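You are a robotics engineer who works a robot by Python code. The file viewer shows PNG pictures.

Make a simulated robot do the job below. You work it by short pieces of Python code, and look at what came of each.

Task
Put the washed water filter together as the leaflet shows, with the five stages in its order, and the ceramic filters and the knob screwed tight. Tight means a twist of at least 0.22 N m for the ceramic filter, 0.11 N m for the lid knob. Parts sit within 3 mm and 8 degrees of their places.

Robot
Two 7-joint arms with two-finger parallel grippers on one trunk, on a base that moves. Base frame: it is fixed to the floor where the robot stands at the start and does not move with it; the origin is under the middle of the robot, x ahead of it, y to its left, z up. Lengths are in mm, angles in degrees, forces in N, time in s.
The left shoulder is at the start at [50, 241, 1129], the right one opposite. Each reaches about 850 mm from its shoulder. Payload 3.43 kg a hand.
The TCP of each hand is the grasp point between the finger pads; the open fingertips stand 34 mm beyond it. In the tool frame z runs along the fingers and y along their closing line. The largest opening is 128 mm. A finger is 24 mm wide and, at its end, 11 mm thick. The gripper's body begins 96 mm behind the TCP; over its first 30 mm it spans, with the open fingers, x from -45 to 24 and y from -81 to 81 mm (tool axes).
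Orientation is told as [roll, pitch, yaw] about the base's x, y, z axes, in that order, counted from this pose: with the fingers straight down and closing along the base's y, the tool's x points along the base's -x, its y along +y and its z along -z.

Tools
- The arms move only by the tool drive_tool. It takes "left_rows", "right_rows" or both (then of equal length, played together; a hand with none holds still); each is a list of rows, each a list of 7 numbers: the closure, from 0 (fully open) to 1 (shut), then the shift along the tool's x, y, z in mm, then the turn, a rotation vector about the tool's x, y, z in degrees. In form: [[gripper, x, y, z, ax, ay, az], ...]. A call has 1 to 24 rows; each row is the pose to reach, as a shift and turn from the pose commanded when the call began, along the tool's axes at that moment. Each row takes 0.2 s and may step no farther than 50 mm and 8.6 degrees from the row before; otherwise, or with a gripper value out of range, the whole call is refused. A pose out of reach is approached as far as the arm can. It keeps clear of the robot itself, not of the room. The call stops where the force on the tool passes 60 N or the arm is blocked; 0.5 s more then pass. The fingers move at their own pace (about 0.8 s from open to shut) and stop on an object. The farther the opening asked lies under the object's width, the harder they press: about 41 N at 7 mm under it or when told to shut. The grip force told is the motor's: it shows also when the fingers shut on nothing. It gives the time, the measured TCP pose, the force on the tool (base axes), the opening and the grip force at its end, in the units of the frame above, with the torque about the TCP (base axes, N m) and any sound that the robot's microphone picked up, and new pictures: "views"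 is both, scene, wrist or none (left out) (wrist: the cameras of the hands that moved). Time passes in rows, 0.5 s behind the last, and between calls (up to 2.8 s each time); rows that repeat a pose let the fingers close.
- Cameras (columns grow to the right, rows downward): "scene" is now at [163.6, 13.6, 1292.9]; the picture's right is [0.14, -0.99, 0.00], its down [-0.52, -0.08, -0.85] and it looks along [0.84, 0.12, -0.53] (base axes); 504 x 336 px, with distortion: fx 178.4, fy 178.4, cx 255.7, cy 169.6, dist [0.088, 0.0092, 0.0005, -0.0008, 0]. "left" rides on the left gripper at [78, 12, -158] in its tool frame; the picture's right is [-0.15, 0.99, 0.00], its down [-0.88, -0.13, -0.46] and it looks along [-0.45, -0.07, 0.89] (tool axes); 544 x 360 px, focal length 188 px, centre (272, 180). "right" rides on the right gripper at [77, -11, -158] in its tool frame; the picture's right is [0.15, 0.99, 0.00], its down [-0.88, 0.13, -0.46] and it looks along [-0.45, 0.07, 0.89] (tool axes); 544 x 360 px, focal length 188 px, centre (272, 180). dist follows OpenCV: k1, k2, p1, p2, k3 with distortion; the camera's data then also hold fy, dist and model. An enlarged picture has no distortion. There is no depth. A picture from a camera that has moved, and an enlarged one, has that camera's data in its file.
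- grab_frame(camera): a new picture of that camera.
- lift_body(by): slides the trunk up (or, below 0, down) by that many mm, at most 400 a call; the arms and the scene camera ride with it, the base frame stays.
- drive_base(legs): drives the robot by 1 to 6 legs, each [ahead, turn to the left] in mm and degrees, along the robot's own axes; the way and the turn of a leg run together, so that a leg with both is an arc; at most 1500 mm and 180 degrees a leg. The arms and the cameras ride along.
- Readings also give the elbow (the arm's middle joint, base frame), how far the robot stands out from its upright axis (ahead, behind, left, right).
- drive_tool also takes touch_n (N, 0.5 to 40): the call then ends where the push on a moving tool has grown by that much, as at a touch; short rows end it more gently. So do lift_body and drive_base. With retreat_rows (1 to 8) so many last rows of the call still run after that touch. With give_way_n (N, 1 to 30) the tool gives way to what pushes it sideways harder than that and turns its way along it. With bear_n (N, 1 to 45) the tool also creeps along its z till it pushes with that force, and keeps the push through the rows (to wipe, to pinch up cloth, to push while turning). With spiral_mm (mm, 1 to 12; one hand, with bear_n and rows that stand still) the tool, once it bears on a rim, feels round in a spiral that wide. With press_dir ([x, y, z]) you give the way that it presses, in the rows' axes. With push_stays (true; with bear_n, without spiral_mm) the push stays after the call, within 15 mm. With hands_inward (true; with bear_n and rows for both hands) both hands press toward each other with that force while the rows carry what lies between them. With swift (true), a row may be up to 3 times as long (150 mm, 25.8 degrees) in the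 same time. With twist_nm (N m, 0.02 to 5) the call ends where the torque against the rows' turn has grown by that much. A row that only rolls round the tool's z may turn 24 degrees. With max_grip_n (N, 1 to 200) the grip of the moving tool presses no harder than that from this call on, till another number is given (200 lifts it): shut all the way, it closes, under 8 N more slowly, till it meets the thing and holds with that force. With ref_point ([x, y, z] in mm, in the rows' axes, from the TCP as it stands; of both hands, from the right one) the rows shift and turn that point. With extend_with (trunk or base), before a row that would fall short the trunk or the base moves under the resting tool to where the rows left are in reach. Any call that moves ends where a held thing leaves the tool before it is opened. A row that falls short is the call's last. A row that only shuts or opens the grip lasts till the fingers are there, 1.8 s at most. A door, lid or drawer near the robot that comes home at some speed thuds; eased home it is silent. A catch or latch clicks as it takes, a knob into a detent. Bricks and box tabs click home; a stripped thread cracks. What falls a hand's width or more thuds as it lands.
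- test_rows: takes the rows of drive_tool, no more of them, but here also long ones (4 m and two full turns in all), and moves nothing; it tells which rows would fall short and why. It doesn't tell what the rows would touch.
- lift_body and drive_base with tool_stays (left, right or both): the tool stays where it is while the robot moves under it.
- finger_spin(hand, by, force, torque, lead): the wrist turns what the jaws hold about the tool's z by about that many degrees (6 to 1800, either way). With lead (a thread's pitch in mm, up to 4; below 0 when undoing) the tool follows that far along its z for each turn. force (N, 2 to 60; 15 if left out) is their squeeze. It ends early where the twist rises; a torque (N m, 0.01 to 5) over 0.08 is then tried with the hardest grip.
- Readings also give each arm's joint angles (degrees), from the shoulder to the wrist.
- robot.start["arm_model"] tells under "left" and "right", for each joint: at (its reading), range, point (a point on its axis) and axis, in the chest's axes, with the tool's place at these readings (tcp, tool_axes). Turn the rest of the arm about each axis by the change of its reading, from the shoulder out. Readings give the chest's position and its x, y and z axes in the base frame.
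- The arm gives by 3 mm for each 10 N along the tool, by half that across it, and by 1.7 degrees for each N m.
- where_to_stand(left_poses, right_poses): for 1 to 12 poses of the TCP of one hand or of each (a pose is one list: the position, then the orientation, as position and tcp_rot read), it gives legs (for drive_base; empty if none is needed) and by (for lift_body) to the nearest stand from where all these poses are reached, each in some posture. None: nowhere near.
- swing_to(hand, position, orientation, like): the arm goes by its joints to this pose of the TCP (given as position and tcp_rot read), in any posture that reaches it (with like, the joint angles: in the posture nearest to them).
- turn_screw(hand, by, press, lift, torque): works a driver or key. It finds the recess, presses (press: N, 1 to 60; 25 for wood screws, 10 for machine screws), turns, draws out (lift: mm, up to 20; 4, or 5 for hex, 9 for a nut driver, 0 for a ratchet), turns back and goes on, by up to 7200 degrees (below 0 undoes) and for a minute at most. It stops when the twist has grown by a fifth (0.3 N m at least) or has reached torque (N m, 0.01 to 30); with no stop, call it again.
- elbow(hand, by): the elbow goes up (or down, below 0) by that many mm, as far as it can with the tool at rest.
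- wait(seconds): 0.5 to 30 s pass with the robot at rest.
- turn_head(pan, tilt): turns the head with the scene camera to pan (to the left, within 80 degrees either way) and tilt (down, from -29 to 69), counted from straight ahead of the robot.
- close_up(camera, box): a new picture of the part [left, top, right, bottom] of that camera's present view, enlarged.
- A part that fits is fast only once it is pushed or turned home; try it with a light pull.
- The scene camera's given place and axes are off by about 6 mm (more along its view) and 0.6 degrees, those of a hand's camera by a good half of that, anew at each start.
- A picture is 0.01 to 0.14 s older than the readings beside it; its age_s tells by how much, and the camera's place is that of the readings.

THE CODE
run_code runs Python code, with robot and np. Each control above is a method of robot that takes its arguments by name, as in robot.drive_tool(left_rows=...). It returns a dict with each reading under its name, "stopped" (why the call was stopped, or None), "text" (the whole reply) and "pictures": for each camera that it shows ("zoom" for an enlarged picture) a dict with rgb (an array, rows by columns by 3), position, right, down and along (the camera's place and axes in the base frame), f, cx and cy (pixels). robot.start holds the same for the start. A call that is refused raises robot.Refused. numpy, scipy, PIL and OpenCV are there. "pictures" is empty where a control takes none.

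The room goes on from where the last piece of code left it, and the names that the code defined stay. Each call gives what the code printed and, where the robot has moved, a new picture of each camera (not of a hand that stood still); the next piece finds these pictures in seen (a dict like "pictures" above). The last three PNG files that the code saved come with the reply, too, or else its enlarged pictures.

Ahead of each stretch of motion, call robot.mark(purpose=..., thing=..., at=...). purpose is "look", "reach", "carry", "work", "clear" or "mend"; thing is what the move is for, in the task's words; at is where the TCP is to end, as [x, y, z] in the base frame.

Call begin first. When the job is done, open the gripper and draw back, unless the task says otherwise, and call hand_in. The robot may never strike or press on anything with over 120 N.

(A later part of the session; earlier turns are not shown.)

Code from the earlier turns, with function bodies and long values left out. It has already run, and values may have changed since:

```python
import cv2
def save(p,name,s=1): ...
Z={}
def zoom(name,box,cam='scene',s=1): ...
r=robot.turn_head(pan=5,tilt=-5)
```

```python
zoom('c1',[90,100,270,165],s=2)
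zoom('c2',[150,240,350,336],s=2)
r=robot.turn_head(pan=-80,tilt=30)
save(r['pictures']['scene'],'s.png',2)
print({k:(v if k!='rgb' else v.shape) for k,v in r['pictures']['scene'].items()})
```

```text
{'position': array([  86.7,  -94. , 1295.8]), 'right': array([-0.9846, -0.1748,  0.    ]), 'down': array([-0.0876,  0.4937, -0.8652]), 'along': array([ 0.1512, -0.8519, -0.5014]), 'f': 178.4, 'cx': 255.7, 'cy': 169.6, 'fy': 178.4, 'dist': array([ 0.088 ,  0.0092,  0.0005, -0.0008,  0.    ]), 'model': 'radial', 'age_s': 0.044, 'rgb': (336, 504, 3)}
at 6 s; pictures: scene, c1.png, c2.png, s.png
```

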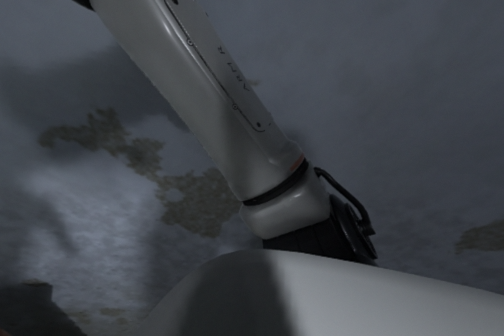

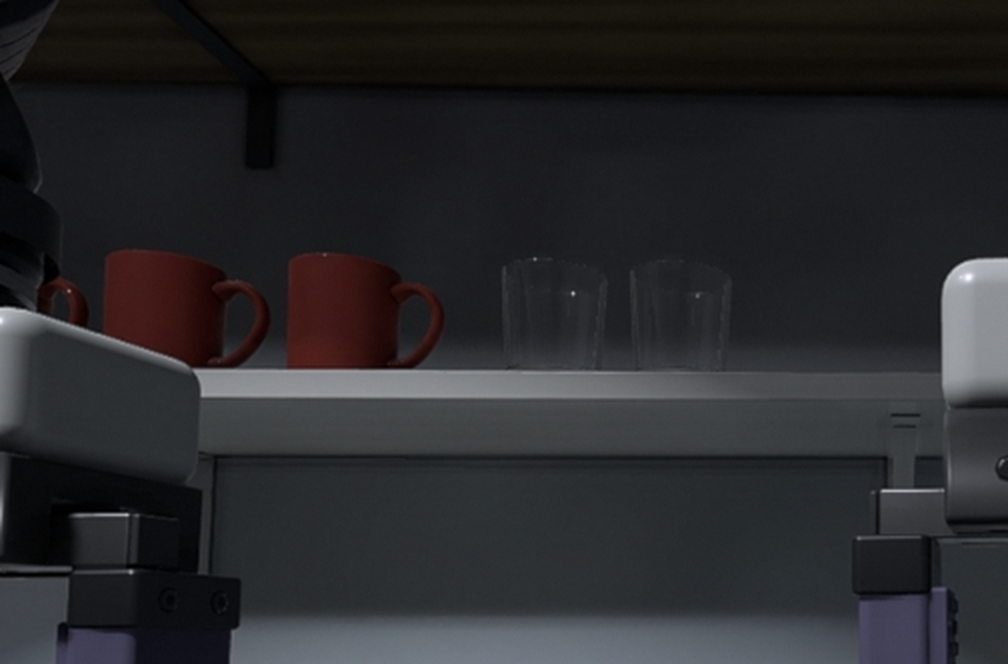

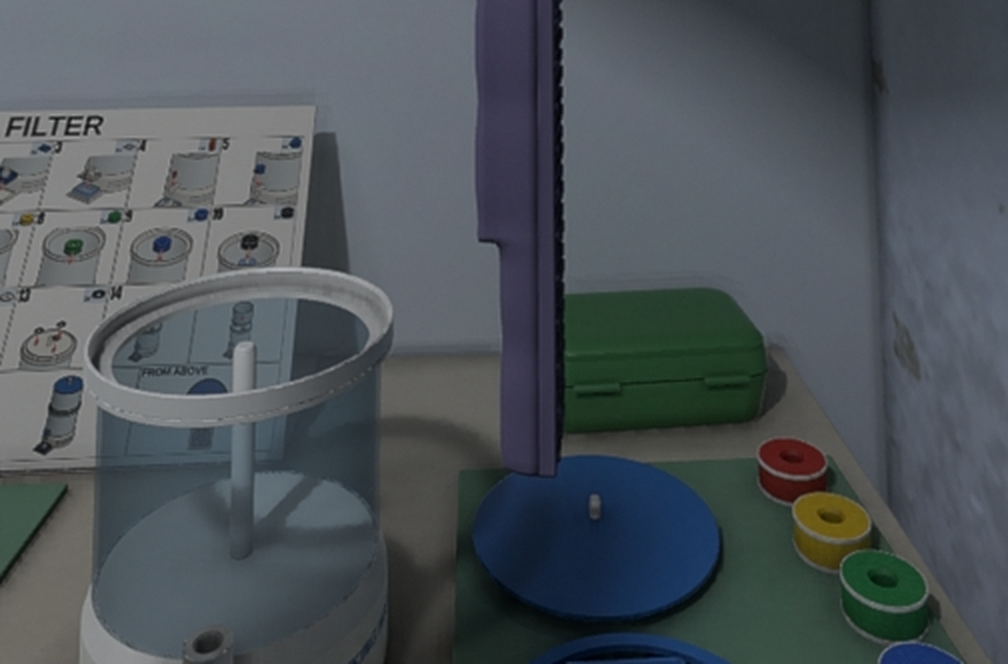

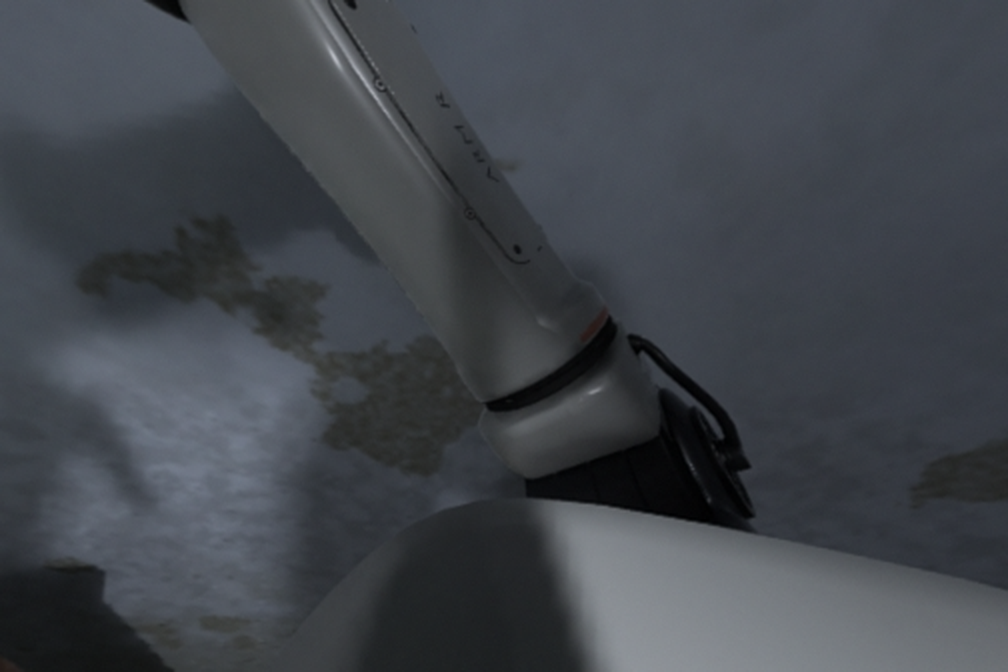

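```python
def ray(p,u,v):
    x=(u-p['cx'])/p['f']; y=(v-p['cy'])/p.get('fy',p['f'])
    if 'dist' in p and p['dist'] is not None:
        q=cv2.undistortPointsIter(np.array([[[x,y]]],float),np.eye(3),np.array(p['dist'],float),None,None,(3,50,1e-9))[0,0]
        x,y=q
    d=np.array(p['along'])+x*np.array(p['right'])+y*np.array(p['down'])
    return np.array(p['position'],float),d/np.linalg.norm(d)
def onz(p,u,v,z,s=1):
    o,d=ray(p,u/s,v/s); return o+d*(z-o[2])/d[2]
def tri(*obs):
    A=np.zeros((3,3));b=np.zeros(3);R=[]
    for p,u,v,s in obs:
        o,d=ray(p,u/s,v/s);M=np.eye(3)-np.outer(d,d);A+=M;b+=M@o;R.append((o,M))
    X=np.linalg.solve(A,b)
    return X.round(1),[round(float(np.linalg.norm(M@(X-o))),1) for o,M in R]
def proj(p,X):
    X=np.atleast_2d(np.array(X,float))-np.array(p['position'])
    z=X@np.array(p['along']);x=X@np.array(p['right'])/z;y=X@np.array(p['down'])/z
    if 'dist' in p and p['dist'] is not None:
        k1,k2,p1,p2,k3=p['dist'];r2=x*x+y*y;g=1+k1*r2+k2*r2*r2+k3*r2**3
        x,y=x*g+2*p1*x*y+p2*(r2+2*x*x),y*g+p1*(r2+2*y*y)+2*p2*x*y
    return np.stack([p['cx']+p['f']*x,p['cy']+p.get('fy',p['f'])*y],1)
np.set_printoptions(suppress=True,precision=2,linewidth=160)
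# left mat front right corner
print(tri((Z['m1'],424,650,2),(Z['hl'],116,289,2),(Z['hr'],180,128,2),(Z['b1'],516,574,2)))
# orange plug top
print(tri((Z['m1'],520,373,2),(Z['hl'],208,545,2),(Z['b1'],697,421,2)))
# filter top
print(tri((Z['m1'],232,318,2),(Z['hr'],445,383,2),(Z['b1'],536,268,2)))
# plate handle top
print(tri((Z['m2'],198,620,2),(Z['hr'],647,397,2),(Z['b1'],316,195,2)))
# right mat corners
print(tri((Z['rightmat'],61,302,1),(Z['hr2'],962,188,2)))
print(tri((Z['rightmat'],464,301,1),(Z['hr2'],111,188,2)))
print(tri((Z['rightmat'],377,246,1),(Z['hr2'],271,308,2)))
for k in ['left','right']: print(robot.start['arm_model'][k])
```

```text
(array([539.9, 399.5, 905. ]), [4.0, 2.5, 2.6, 3.5])
(array([656.5, 432. , 925.9]), [2.5, 2.4, 3.8])
(array([581.6, 459.8, 995.9]), [4.5, 4.1, 2.5])
(array([608. , 597. , 947.8]), [5.7, 5.1, 2.8])
(array([577.2,  83.4, 911.1]), [1.1, 1.1])
(array([ 624.1, -219. ,  908.3]), [0.5, 0.5])
(array([ 649.8, -155.2,  933.8]), [0.3, 0.3])
{'at': [-15.87, 146.68, 51.27, 78.97, -36.22, 112.97, -144.48], 'range': [[-66.0, 170.0], [-23.0, 147.0], [-147.0, 147.0], [2.0, 144.0], [-164.0, 164.0], [-115.0, 115.0], [-172.0, 172.0]], 'point': [[50.0, 176.7, 0.0], [50.0, 241.1, 0.0], [71.2, 292.2, 74.7], [135.2, 398.4, 254.0], [208.9, 360.4, 306.3], [361.8, 251.3, 386.0], [361.8, 251.3, 331.0]], 'axis': [[0.0, -1.0, 0.0], [0.9619, 0.0, -0.2734], [-0.2285, -0.5494, -0.8037], [0.6564, 0.5228, -0.5439], [-0.7494, 0.5347, -0.3904], [0.5808, 0.814, 0.0], [-0.0002, 0.0001, 1.0]], 'slides': [False, False, False, False, False, False, False], 'tcp': [361.8, 251.2, 150.0], 'tool_axes': [[-1.0, -0.0002, -0.0002], [-0.0002, 1.0, -0.0001], [0.0002, -0.0001, -1.0]]}
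{'at': [144.16, 9.3, -96.24, 62.64, -41.26, 115.16, -118.19], 'range': [[-66.0, 170.0], [-23.0, 147.0], [-147.0, 147.0], [2.0, 144.0], [-164.0, 164.0], [-115.0, 115.0], [-172.0, 172.0]], 'point': [[50.0, -176.8, 0.0], [50.0, -241.2, 0.0], [103.7, -256.2, 74.4], [232.8, -271.6, 249.3], [282.4, -207.0, 303.9], [369.6, -44.5, 391.0], [369.6, -44.4, 336.0]], 'axis': [[0.0, -1.0, 0.0], [0.8107, 0.0, -0.5855], [0.5778, -0.1617, 0.8], [-0.7956, 0.1073, 0.5963], [0.4274, 0.7969, 0.4269], [-0.8812, 0.4727, -0.0001], [0.001, 0.0016, -1.0]], 'slides': [False, False, False, False, False, False, False], 'tcp': [369.8, -44.1, 155.0], 'tool_axes': [[-1.0, 0.0003, -0.001], [0.0003, 1.0, 0.0016], [0.001, 0.0016, -1.0]]}
at 6 s; pictures: none, as the robot has not moved
```

```python
S0=robot.start['pictures']
for k in S0: save(S0[k],'st_'+k+'.png',2)
for uv in [(226,140),(222,75),(214,0)]: print('wall',onz(S0['right'],*uv,0))
for uv in [(260,54),(318,62),(345,10),(250,10)]: print('base',onz(S0['right'],*uv,0))
for uv in [(323,309),(137,314)]: print('plinth',onz(S0['scene'],*uv,0))
for uv in [(358,206),(0,211),(333,134),(30,134)]: print('counter',onz(S0['scene'],*uv,904))
```

```text
wall [ 727.22 -349.52    0.  ]
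wall [ 286.51 -392.14    0.  ]
wall [ -88.84 -448.1     0.  ]
base [ 131.83 -153.59    0.  ]
base [119.49 226.94   0.  ]
base [-158.    317.65    0.  ]
base [ -75.25 -237.61    0.  ]
plinth [ 733.44 -307.16    0.  ]
plinth [572.56 760.25   0.  ]
counter [ 620.32 -234.72  904.  ]
counter [476.47 753.88 904.  ]
counter [1244.28 -293.09  904.  ]
counter [ 960.98 1294.4   904.  ]
at 6 s; pictures: st_scene.png, st_right.png, st_left.png
```

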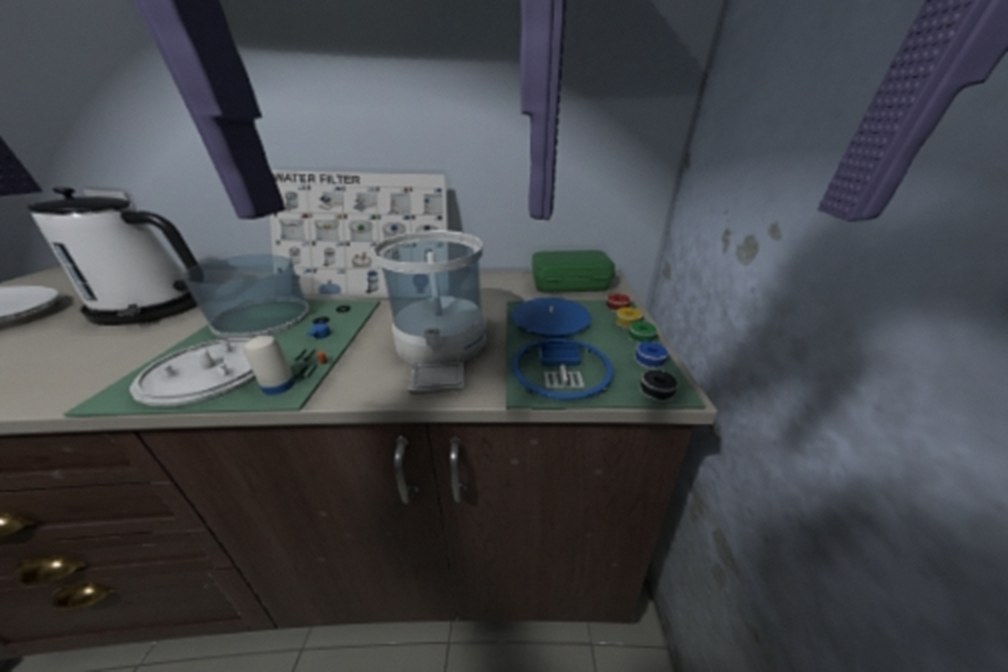

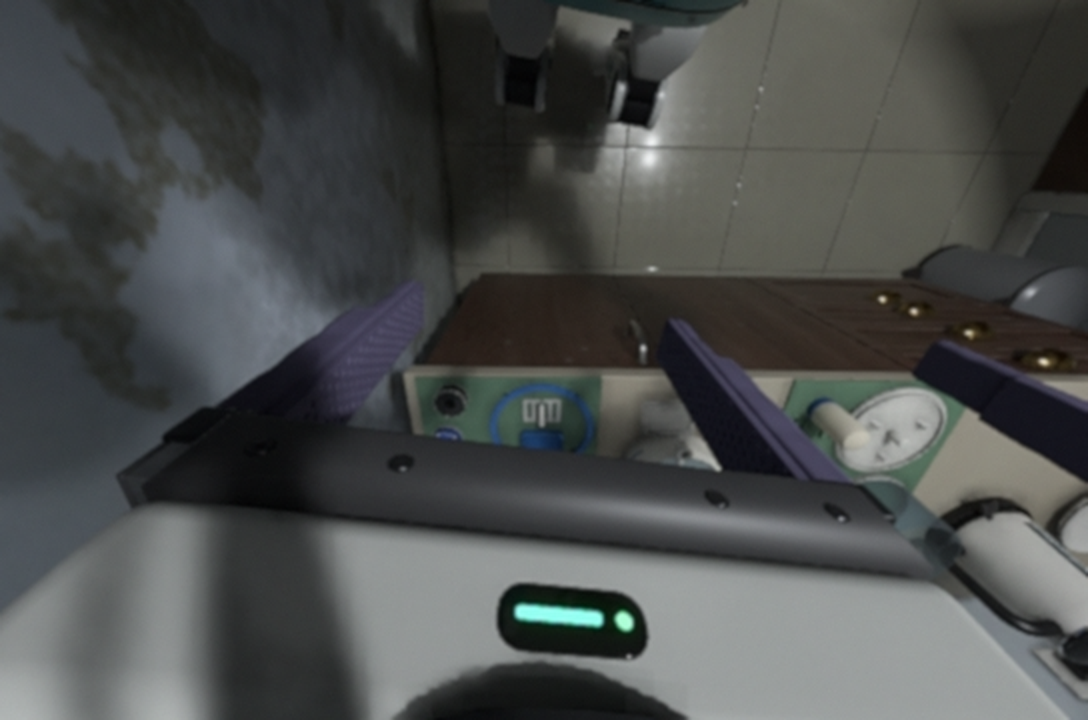

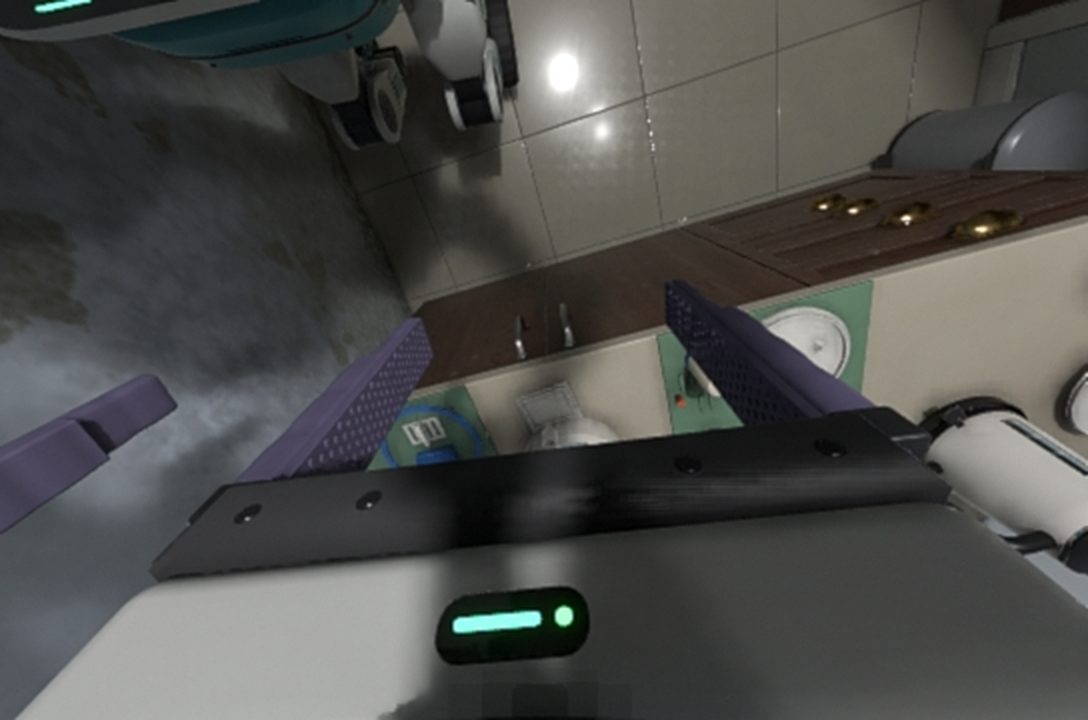

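```python
robot.mark(purpose="look",thing="missing ceramic filters, washer and knob",at=[-250,360,1279])
r=robot.turn_head(pan=45,tilt=25)
r=robot.drive_base(legs=[[0,95]])
print(r['text'])
save(r['pictures']['scene'],'s.png',2)
```

```text
clock: 12.2
left_position: [-274.4, 346.0, 1278.2]
left_tcp_rot: [-0.1, 0.0, 93.7]
left_contact_force: [-0.3, 0.5, 0.3]
left_torque: [0.01, 0.03, -0.04]
left_gripper_width: 128.0
left_finger_force: 0.1
left_joint angles: [-15.9, 146.6, 51.2, 79.0, -36.3, 112.9, -144.5]
left_elbow: [-407.1, 111.2, 1381.4]
right_position: [20.7, 371.6, 1282.4]
right_tcp_rot: [0.1, -0.1, 93.6]
right_contact_force: [0.4, -0.5, 0.1]
right_torque: [0.02, 0.02, 0.03]
right_gripper_width: 128.0
right_finger_force: 0.1
right_joint angles: [144.1, 9.3, -96.2, 62.6, -41.3, 115.2, -118.2]
right_elbow: [256.9, 251.0, 1380.7]
trunk travel left (down, up): [-300.0, 101.0]
robot x, y, heading: [1.3, -1.5, 93.6]
stands out: [416.0, 280.0, 473.0, 337.0]
chest position: [-0.3, 0.4, 1128.3]
chest axes: [[-0.0632, 0.998, 0.0001], [-0.998, -0.0632, -0.0001], [-0.0001, -0.0001, 1.0]]
head pan, tilt: [44.9, 25.1]
at 12 s; pictures: scene, right, left, s.png
```

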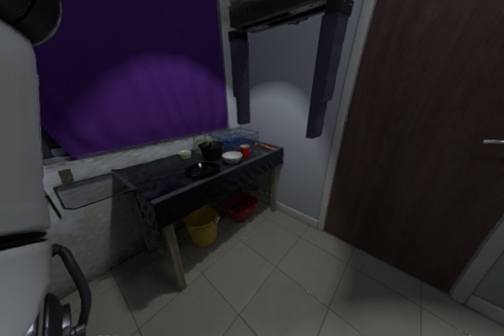

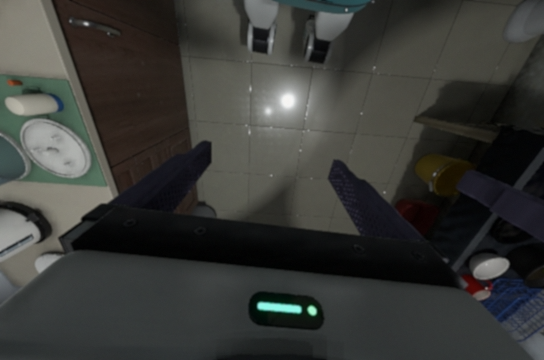

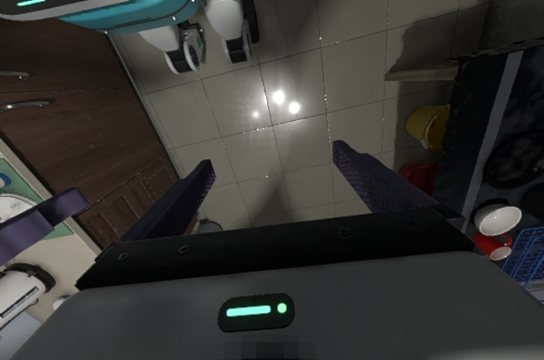

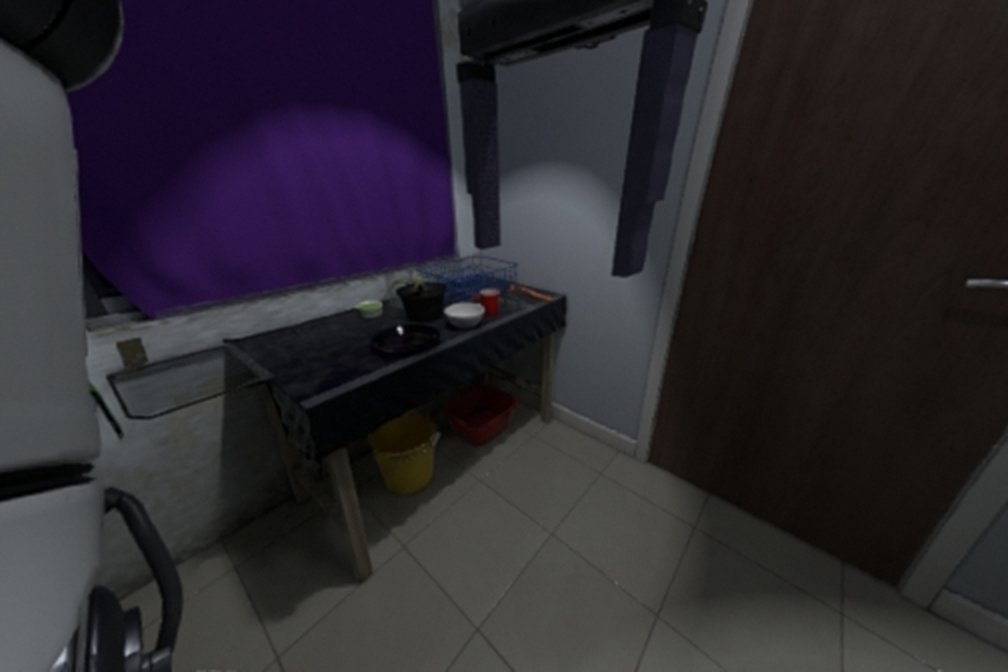

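```python
zoom('d1',[170,115,290,185],s=2)
zoom('d2',[40,150,200,250],s=2)
zoom('d3',[440,120,544,330],cam='left',s=2)
```

```text
at 12 s; pictures: d1.png, d2.png, d3.png
```

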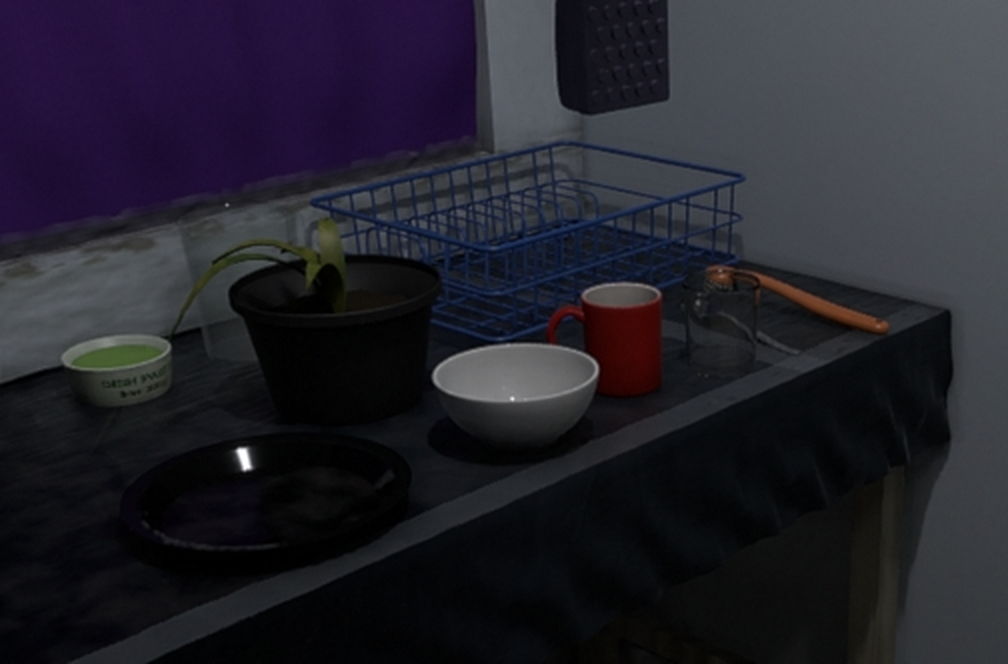

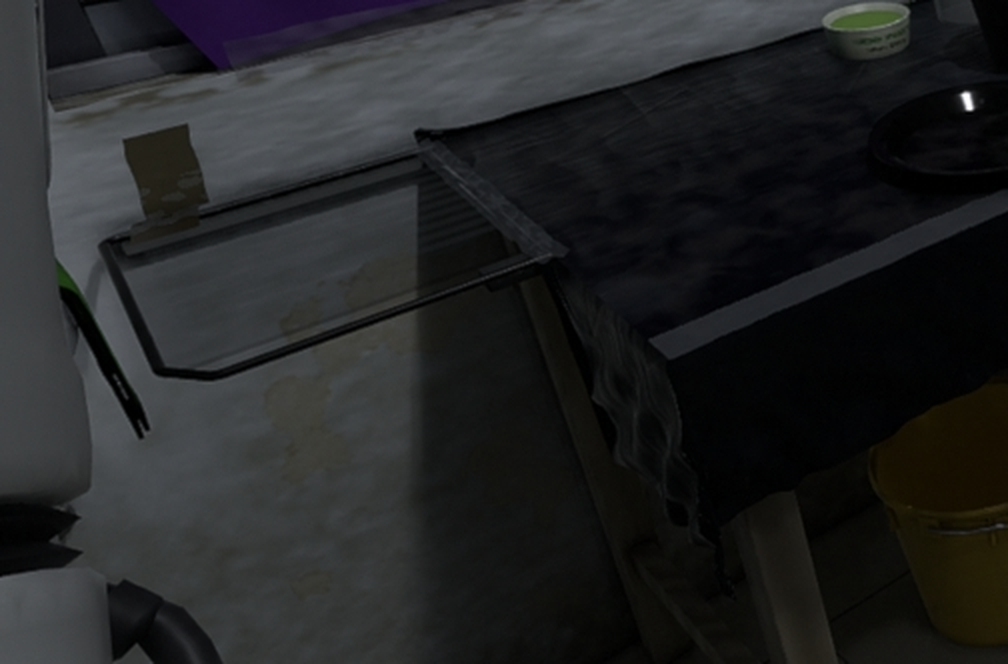

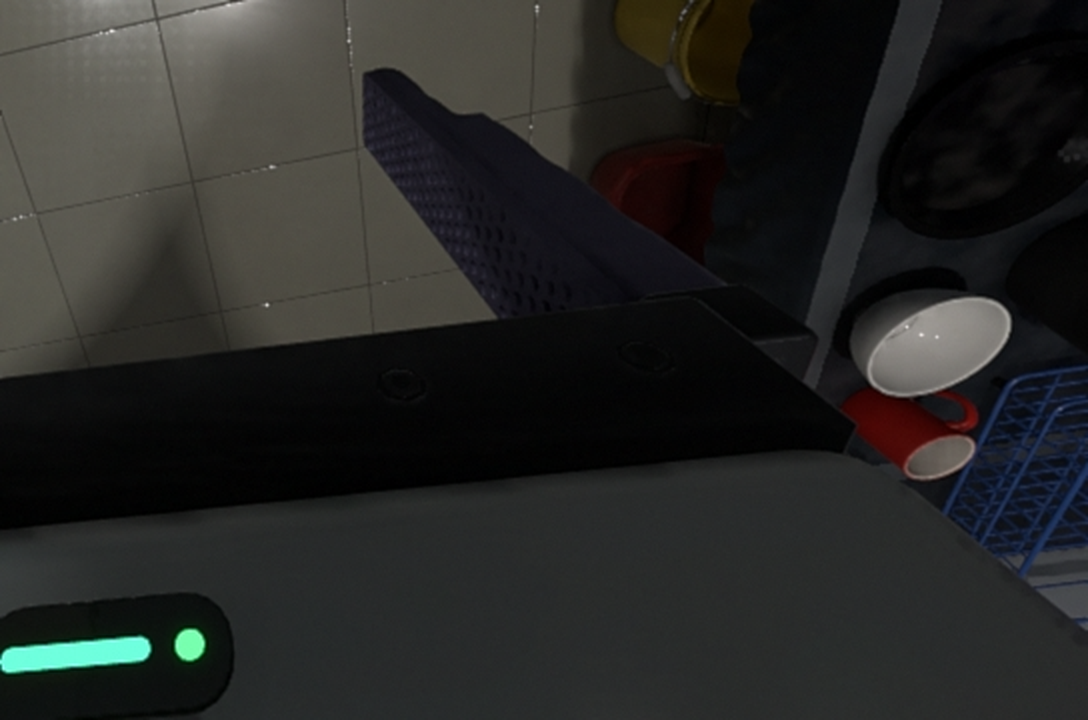

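```python
zoom('e1',[0,50,150,200],cam='right',s=2)
zoom('e2',[0,170,150,320],cam='right',s=2)
zoom('e3',[440,0,544,140],cam='right',s=2)
```

```text
at 12 s; pictures: e1.png, e2.png, e3.png
```

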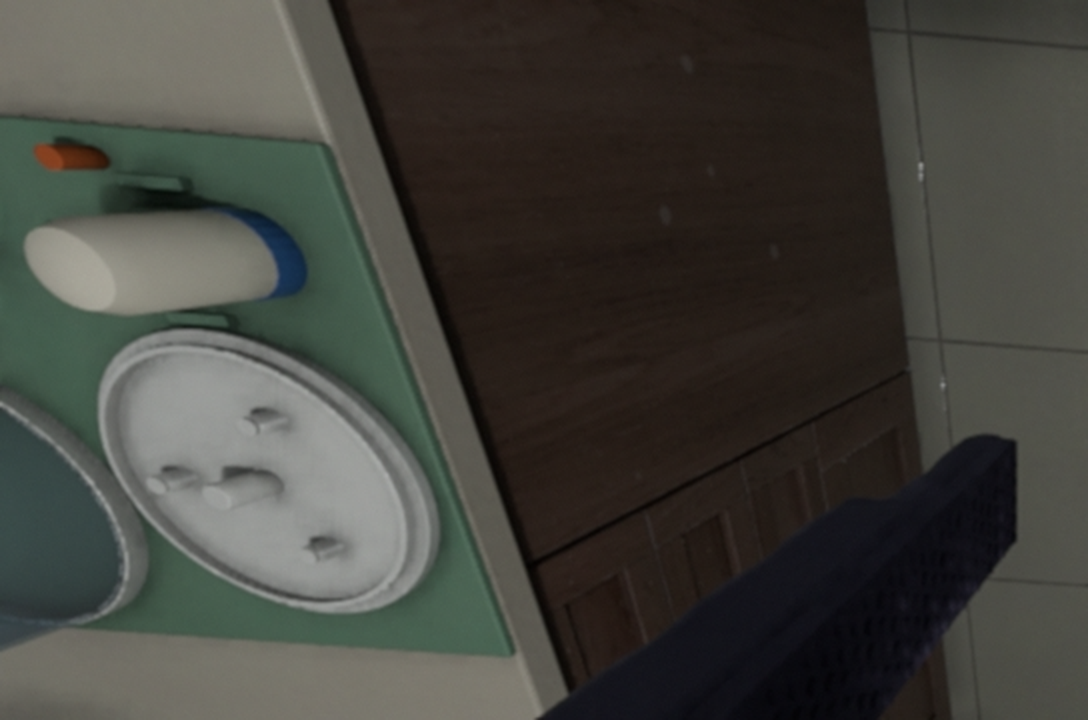

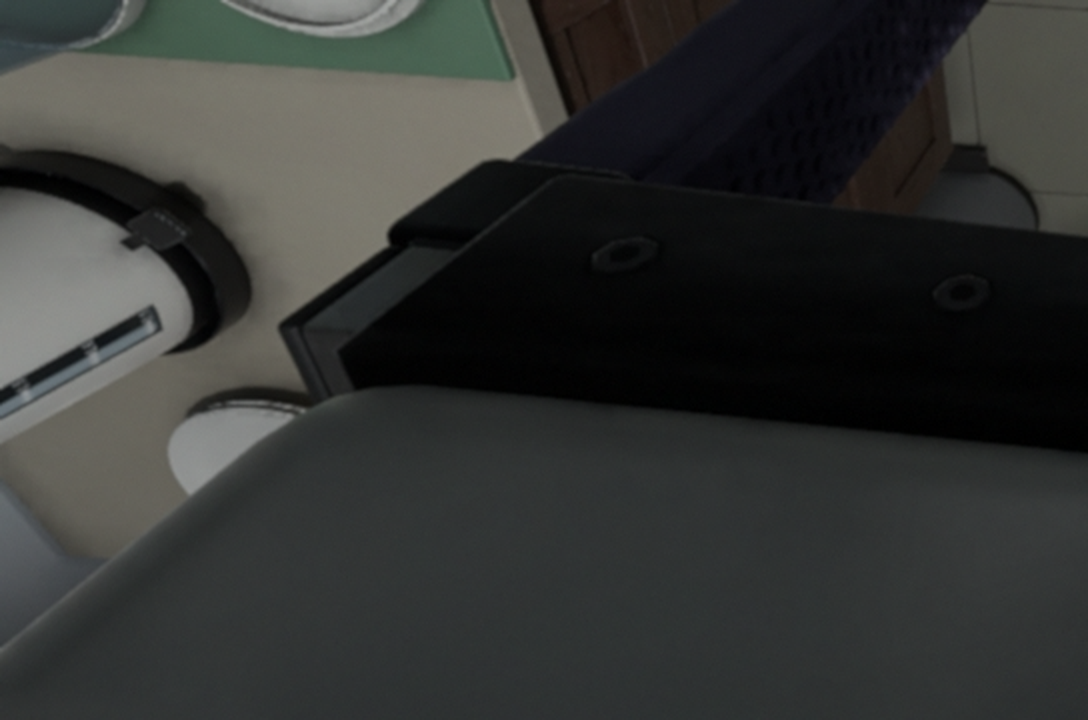

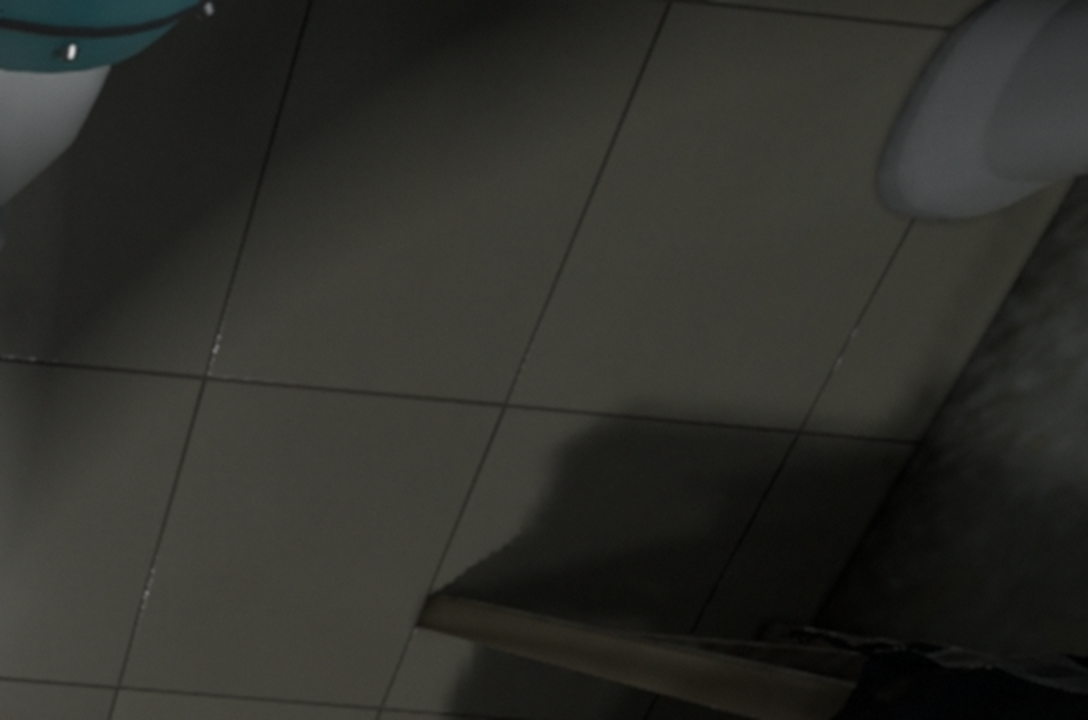

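```python
robot.mark(purpose="reach",thing="stand in front of the water filter",at=[620,530,1279])
r=robot.turn_head(pan=0,tilt=45)
r=robot.drive_base(legs=[[160,0],[0,-85.4]])
print(r['text'])
save(r['pictures']['scene'],'s.png',2)
```

```text
clock: 18.8
left_position: [308.3, 465.3, 1278.5]
left_tcp_rot: [0.0, 0.0, 9.0]
left_contact_force: [0.6, -0.1, -0.6]
left_torque: [0.01, -0.03, -0.01]
left_gripper_width: 128.0
left_finger_force: 0.1
left_joint angles: [-15.8, 146.6, 51.2, 79.1, -36.3, 112.9, -144.5]
left_elbow: [60.9, 576.3, 1382.2]
right_position: [362.8, 175.5, 1283.3]
right_tcp_rot: [0.1, -0.1, 8.9]
right_contact_force: [0.1, 0.3, 0.3]
right_torque: [-0.02, -0.01, 0.03]
right_gripper_width: 128.0
right_finger_force: 0.1
right_joint angles: [144.1, 9.3, -96.2, 62.7, -41.4, 115.2, -118.2]
right_elbow: [263.1, -69.4, 1376.9]
trunk travel left (down, up): [-300.0, 101.0]
robot x, y, heading: [-6.4, 162.5, 8.9]
stands out: [416.0, 280.0, 474.0, 337.0]
chest position: [-10.8, 160.5, 1128.3]
chest axes: [[0.9878, 0.1557, 0.0001], [-0.1557, 0.9878, -0.0002], [-0.0001, 0.0002, 1.0]]
head pan, tilt: [0.0, 45.1]
at 19 s; pictures: scene, right, left, s.png
```

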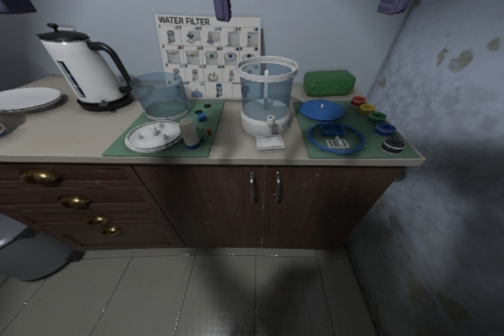

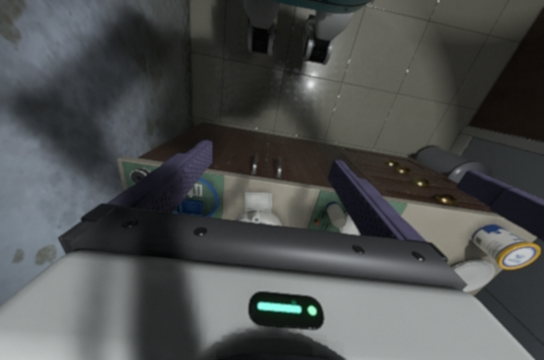

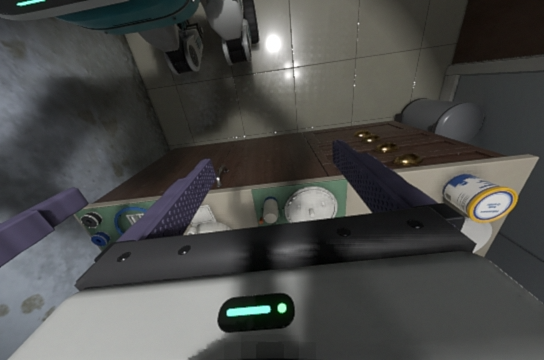

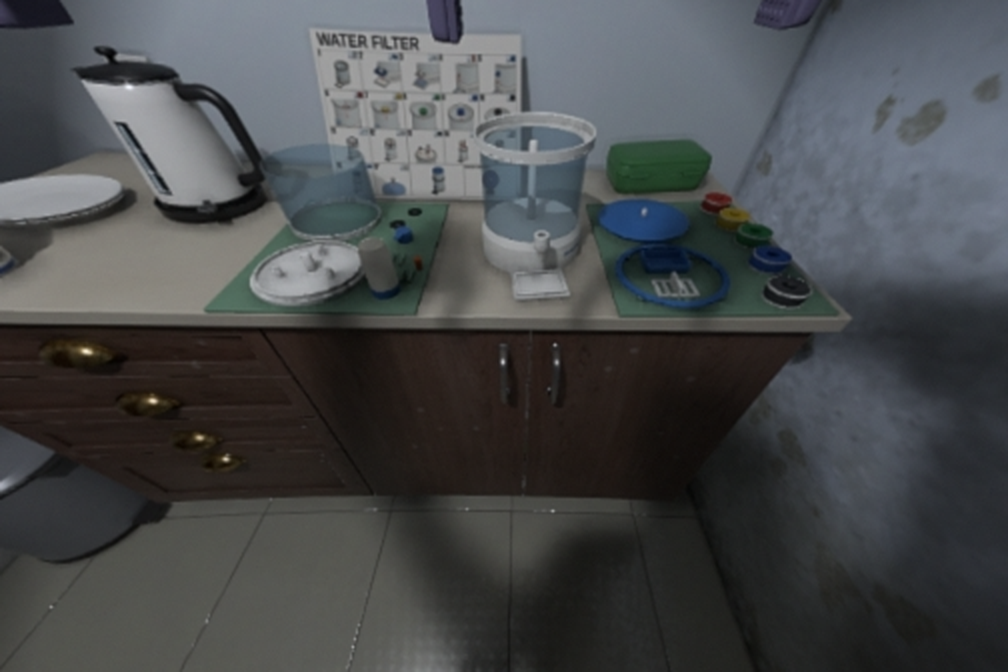

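```python
zoom('f1',[160,95,235,160],s=2)
zoom('f2',[245,178,335,238],cam='left',s=2)
zoom('f3',[0,150,330,270],s=2)
```

```text
at 19 s; pictures: f1.png, f2.png, f3.png
```

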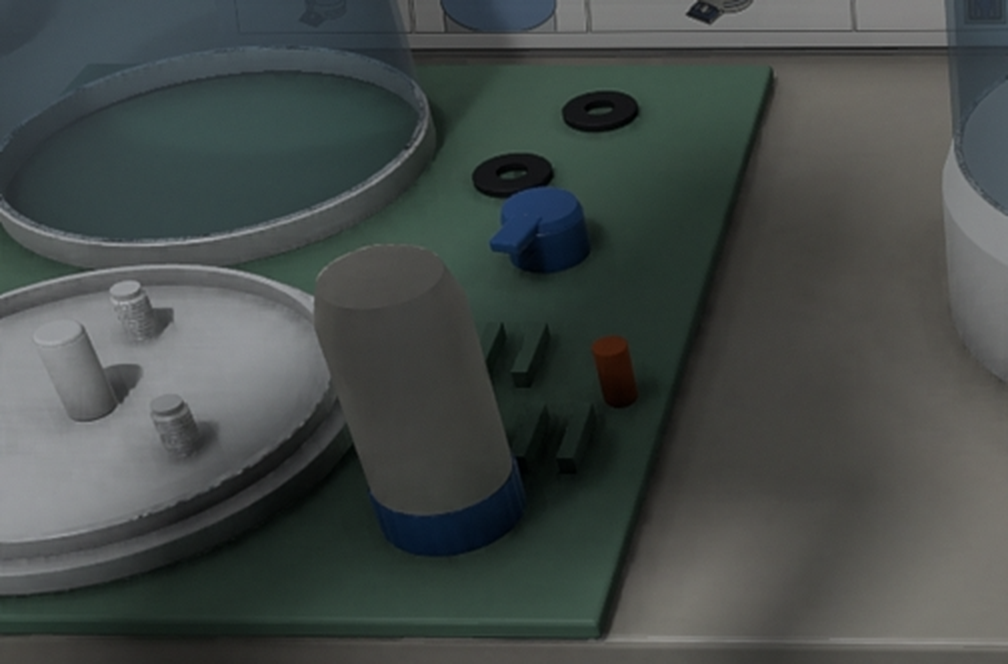

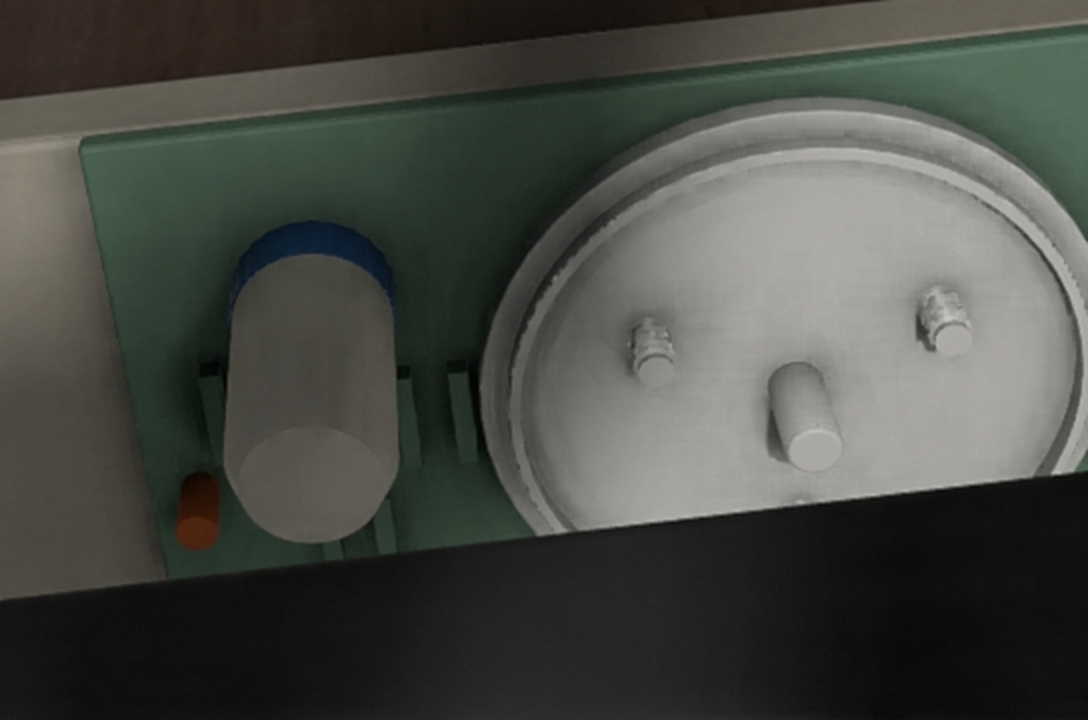

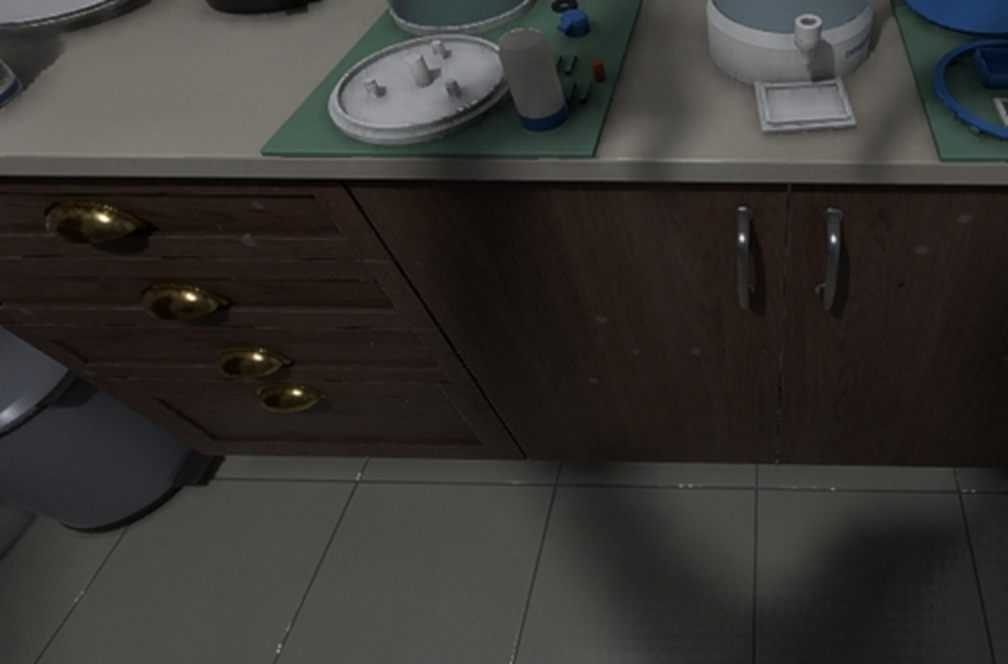

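```python
th=np.radians(8.2); CU=np.array([np.cos(th),np.sin(th),0]); CV=np.array([-np.sin(th),np.cos(th),0])
def uv(X): X=np.array(X); return np.array([X@CU,X@CV,X[2]]).round(1)
def show(n,X): print(n,np.round(X,1),'uv',uv(X))
for n,q,z in [('w1',(600,108),911),('w2',(512,172),911),('cap',(546,205),928),('plug',(610,346),928),('filt',(380,275),995),('handle',(60,333),947),('rail1',(578,440),914),('rail2',(530,355),914),('matFR',(600,625),908),('matBR',(772,68),908)]:
    show(n,onz(Z['f1'],*q,z,2))
for n,q,z in [('red',(295,77),933),('yellow',(316,108),933),('green',(345,138),933),('blue',(362,185),933),('black',(377,246),933),('lid',(155,97),933),('ring',(180,220),914),('tray',(175,188),925),('grid',(181,248),911)]:
    show(n,onz(Z['rightmat'],*q,z,1))
S1=seen['scene']
print(tri((Z['t1'],398,115,2),(S1,533,142,2),(Z['c2'],246,345,2)))
print(tri((Z['t1'],400,386,2),(S1,541,235,2),(Z['c2'],208,640,2)))
show('rod',tri((Z['t1'],398,115,2),(S1,533,142,2),(Z['c2'],246,345,2))[0])
show('upper',onz(S1,335,218,912,2))
show('leaflet',onz(S1,440,198,905,2))
```

```text
w1 [853.7 508.9 911. ] uv [917.5 381.9 911. ]
w2 [794.1 524.8 911. ] uv [860.8 406.1 911. ]
cap [741.  486.6 928. ] uv [802.8 375.9 928. ]
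plug [652.4 430.4 928. ] uv [707.1 332.9 928. ]
filt [578.5 460.3 995. ] uv [638.3 373.1 995. ]
handle [604.  594.8 947. ] uv [682.7 502.6 947. ]
rail1 [617.3 431.7 914. ] uv [672.5 339.3 914. ]
rail2 [663.3 466.1 914. ] uv [723.  366.7 914. ]
matFR [535.5 396.3 908. ] uv [586.5 315.8 908. ]
matBR [908.6 449.3 908. ] uv [963.4 315.1 908. ]
red [ 957.2 -125.3  933. ] uv [ 929.5 -260.5  933. ]
yellow [ 882.8 -138.8  933. ] uv [ 854.  -263.3  933. ]
green [ 822.1 -158.4  933. ] uv [ 791.1 -274.   933. ]
blue [ 738.6 -159.5  933. ] uv [ 708.3 -263.2  933. ]
black [ 651.  -155.3  933. ] uv [ 622.2 -246.5  933. ]
lid [884.3  28.8 933. ] uv [879.4 -97.6 933. ]
ring [690.   -3.5 914. ] uv [ 682.4 -101.9  914. ]
tray [722.6   2.5 925. ] uv [ 715.6 -100.6  925. ]
grid [655.   -5.3 911. ] uv [647.5 -98.7 911. ]
(array([ 775.4,  248.8, 1079.6]), [1.1, 1.4, 2.3])
(array([657.3, 218.5, 987.6]), [1.0, 1.0, 1.7])
rod [ 775.4  248.8 1079.6] uv [ 803.   135.7 1079.6]
upper [789.5 653.7 912. ] uv [874.6 534.5 912. ]
leaflet [938.6 478.6 905. ] uv [997.3 339.8 905. ]
at 19 s; pictures: none, as the robot has not moved
```

```python
robot.mark(purpose="look",thing="missing ceramic filters, washer and knob",at=[362.8,175.5,1283.3])
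r=robot.turn_head(pan=-42,tilt=-8)
save(r['pictures']['scene'],'s.png',2)
zoom('g1',[130,100,290,200],s=2)
zoom('g2',[0,60,160,200],s=2)
```

```text
at 20 s; pictures: scene, s.png, g1.png, g2.png
```

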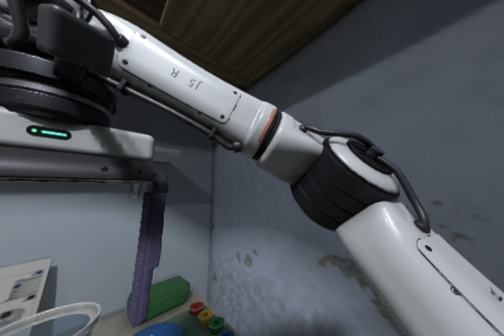

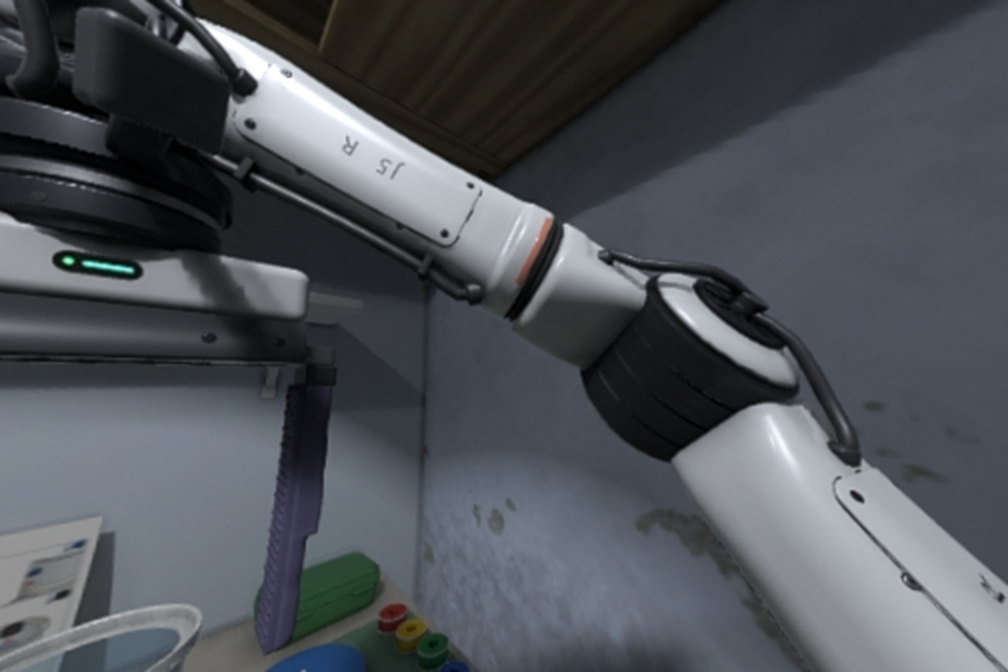

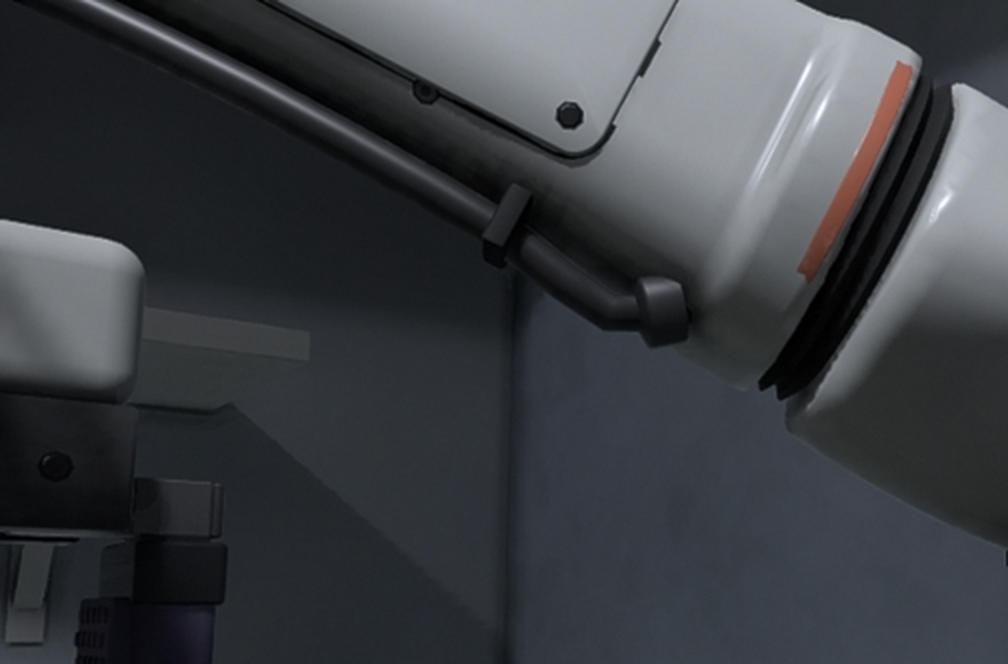

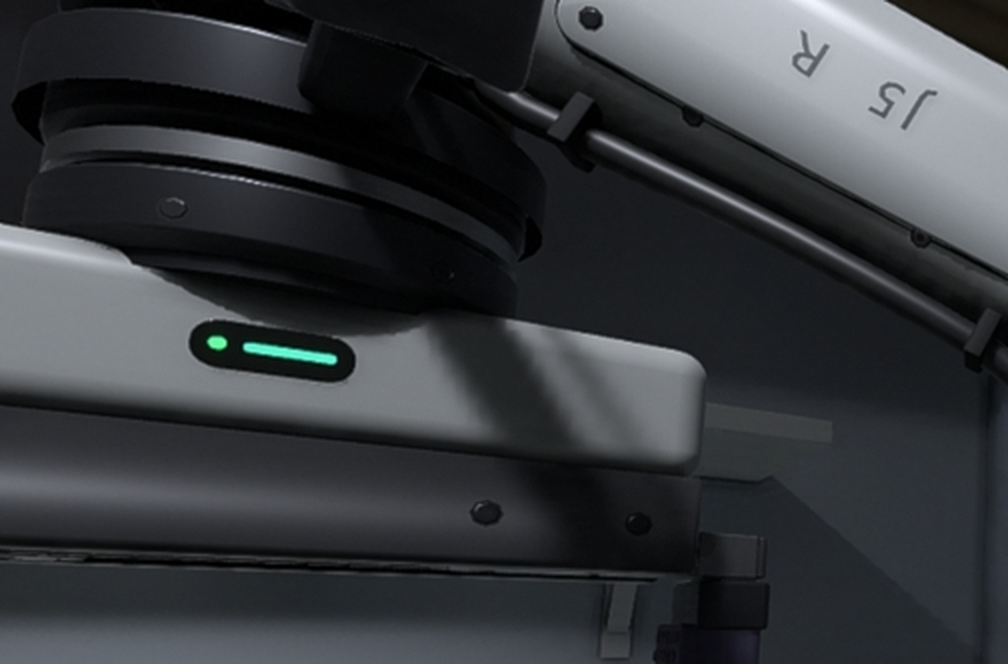

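```python
robot.mark(purpose="reach",thing="stand in front of the water filter",at=[672,224,1283])
r=robot.turn_head(pan=0,tilt=45)
r=robot.drive_base(legs=[[310,0]])
print(r['text'])
save(r['pictures']['scene'],'s.png',2)
```

```text
clock: 24.6
left_position: [621.7, 512.1, 1278.3]
left_tcp_rot: [0.0, -0.1, 8.7]
left_contact_force: [0.1, 0.1, 0.6]
left_torque: [0.03, -0.01, 0.0]
left_gripper_width: 128.0
left_finger_force: 0.1
left_joint angles: [-15.8, 146.6, 51.2, 79.1, -36.2, 112.9, -144.5]
left_elbow: [375.9, 623.1, 1380.2]
right_position: [675.1, 221.7, 1283.1]
right_tcp_rot: [0.1, -0.1, 8.7]
right_contact_force: [-0.2, 0.6, -0.3]
right_torque: [-0.04, 0.01, -0.02]
right_gripper_width: 128.0
right_finger_force: 0.0
right_joint angles: [144.1, 9.3, -96.2, 62.7, -41.4, 115.2, -118.2]
right_elbow: [574.7, -22.4, 1376.7]
trunk travel left (down, up): [-300.0, 101.0]
robot x, y, heading: [299.7, 211.1, 8.7]
stands out: [416.0, 280.0, 473.0, 338.0]
chest position: [301.1, 209.0, 1128.0]
chest axes: [[0.9886, 0.1507, -0.0002], [-0.1507, 0.9886, 0.0], [0.0002, 0.0, 1.0]]
head pan, tilt: [0.1, 45.0]
at 25 s; pictures: scene, right, left, s.png
```

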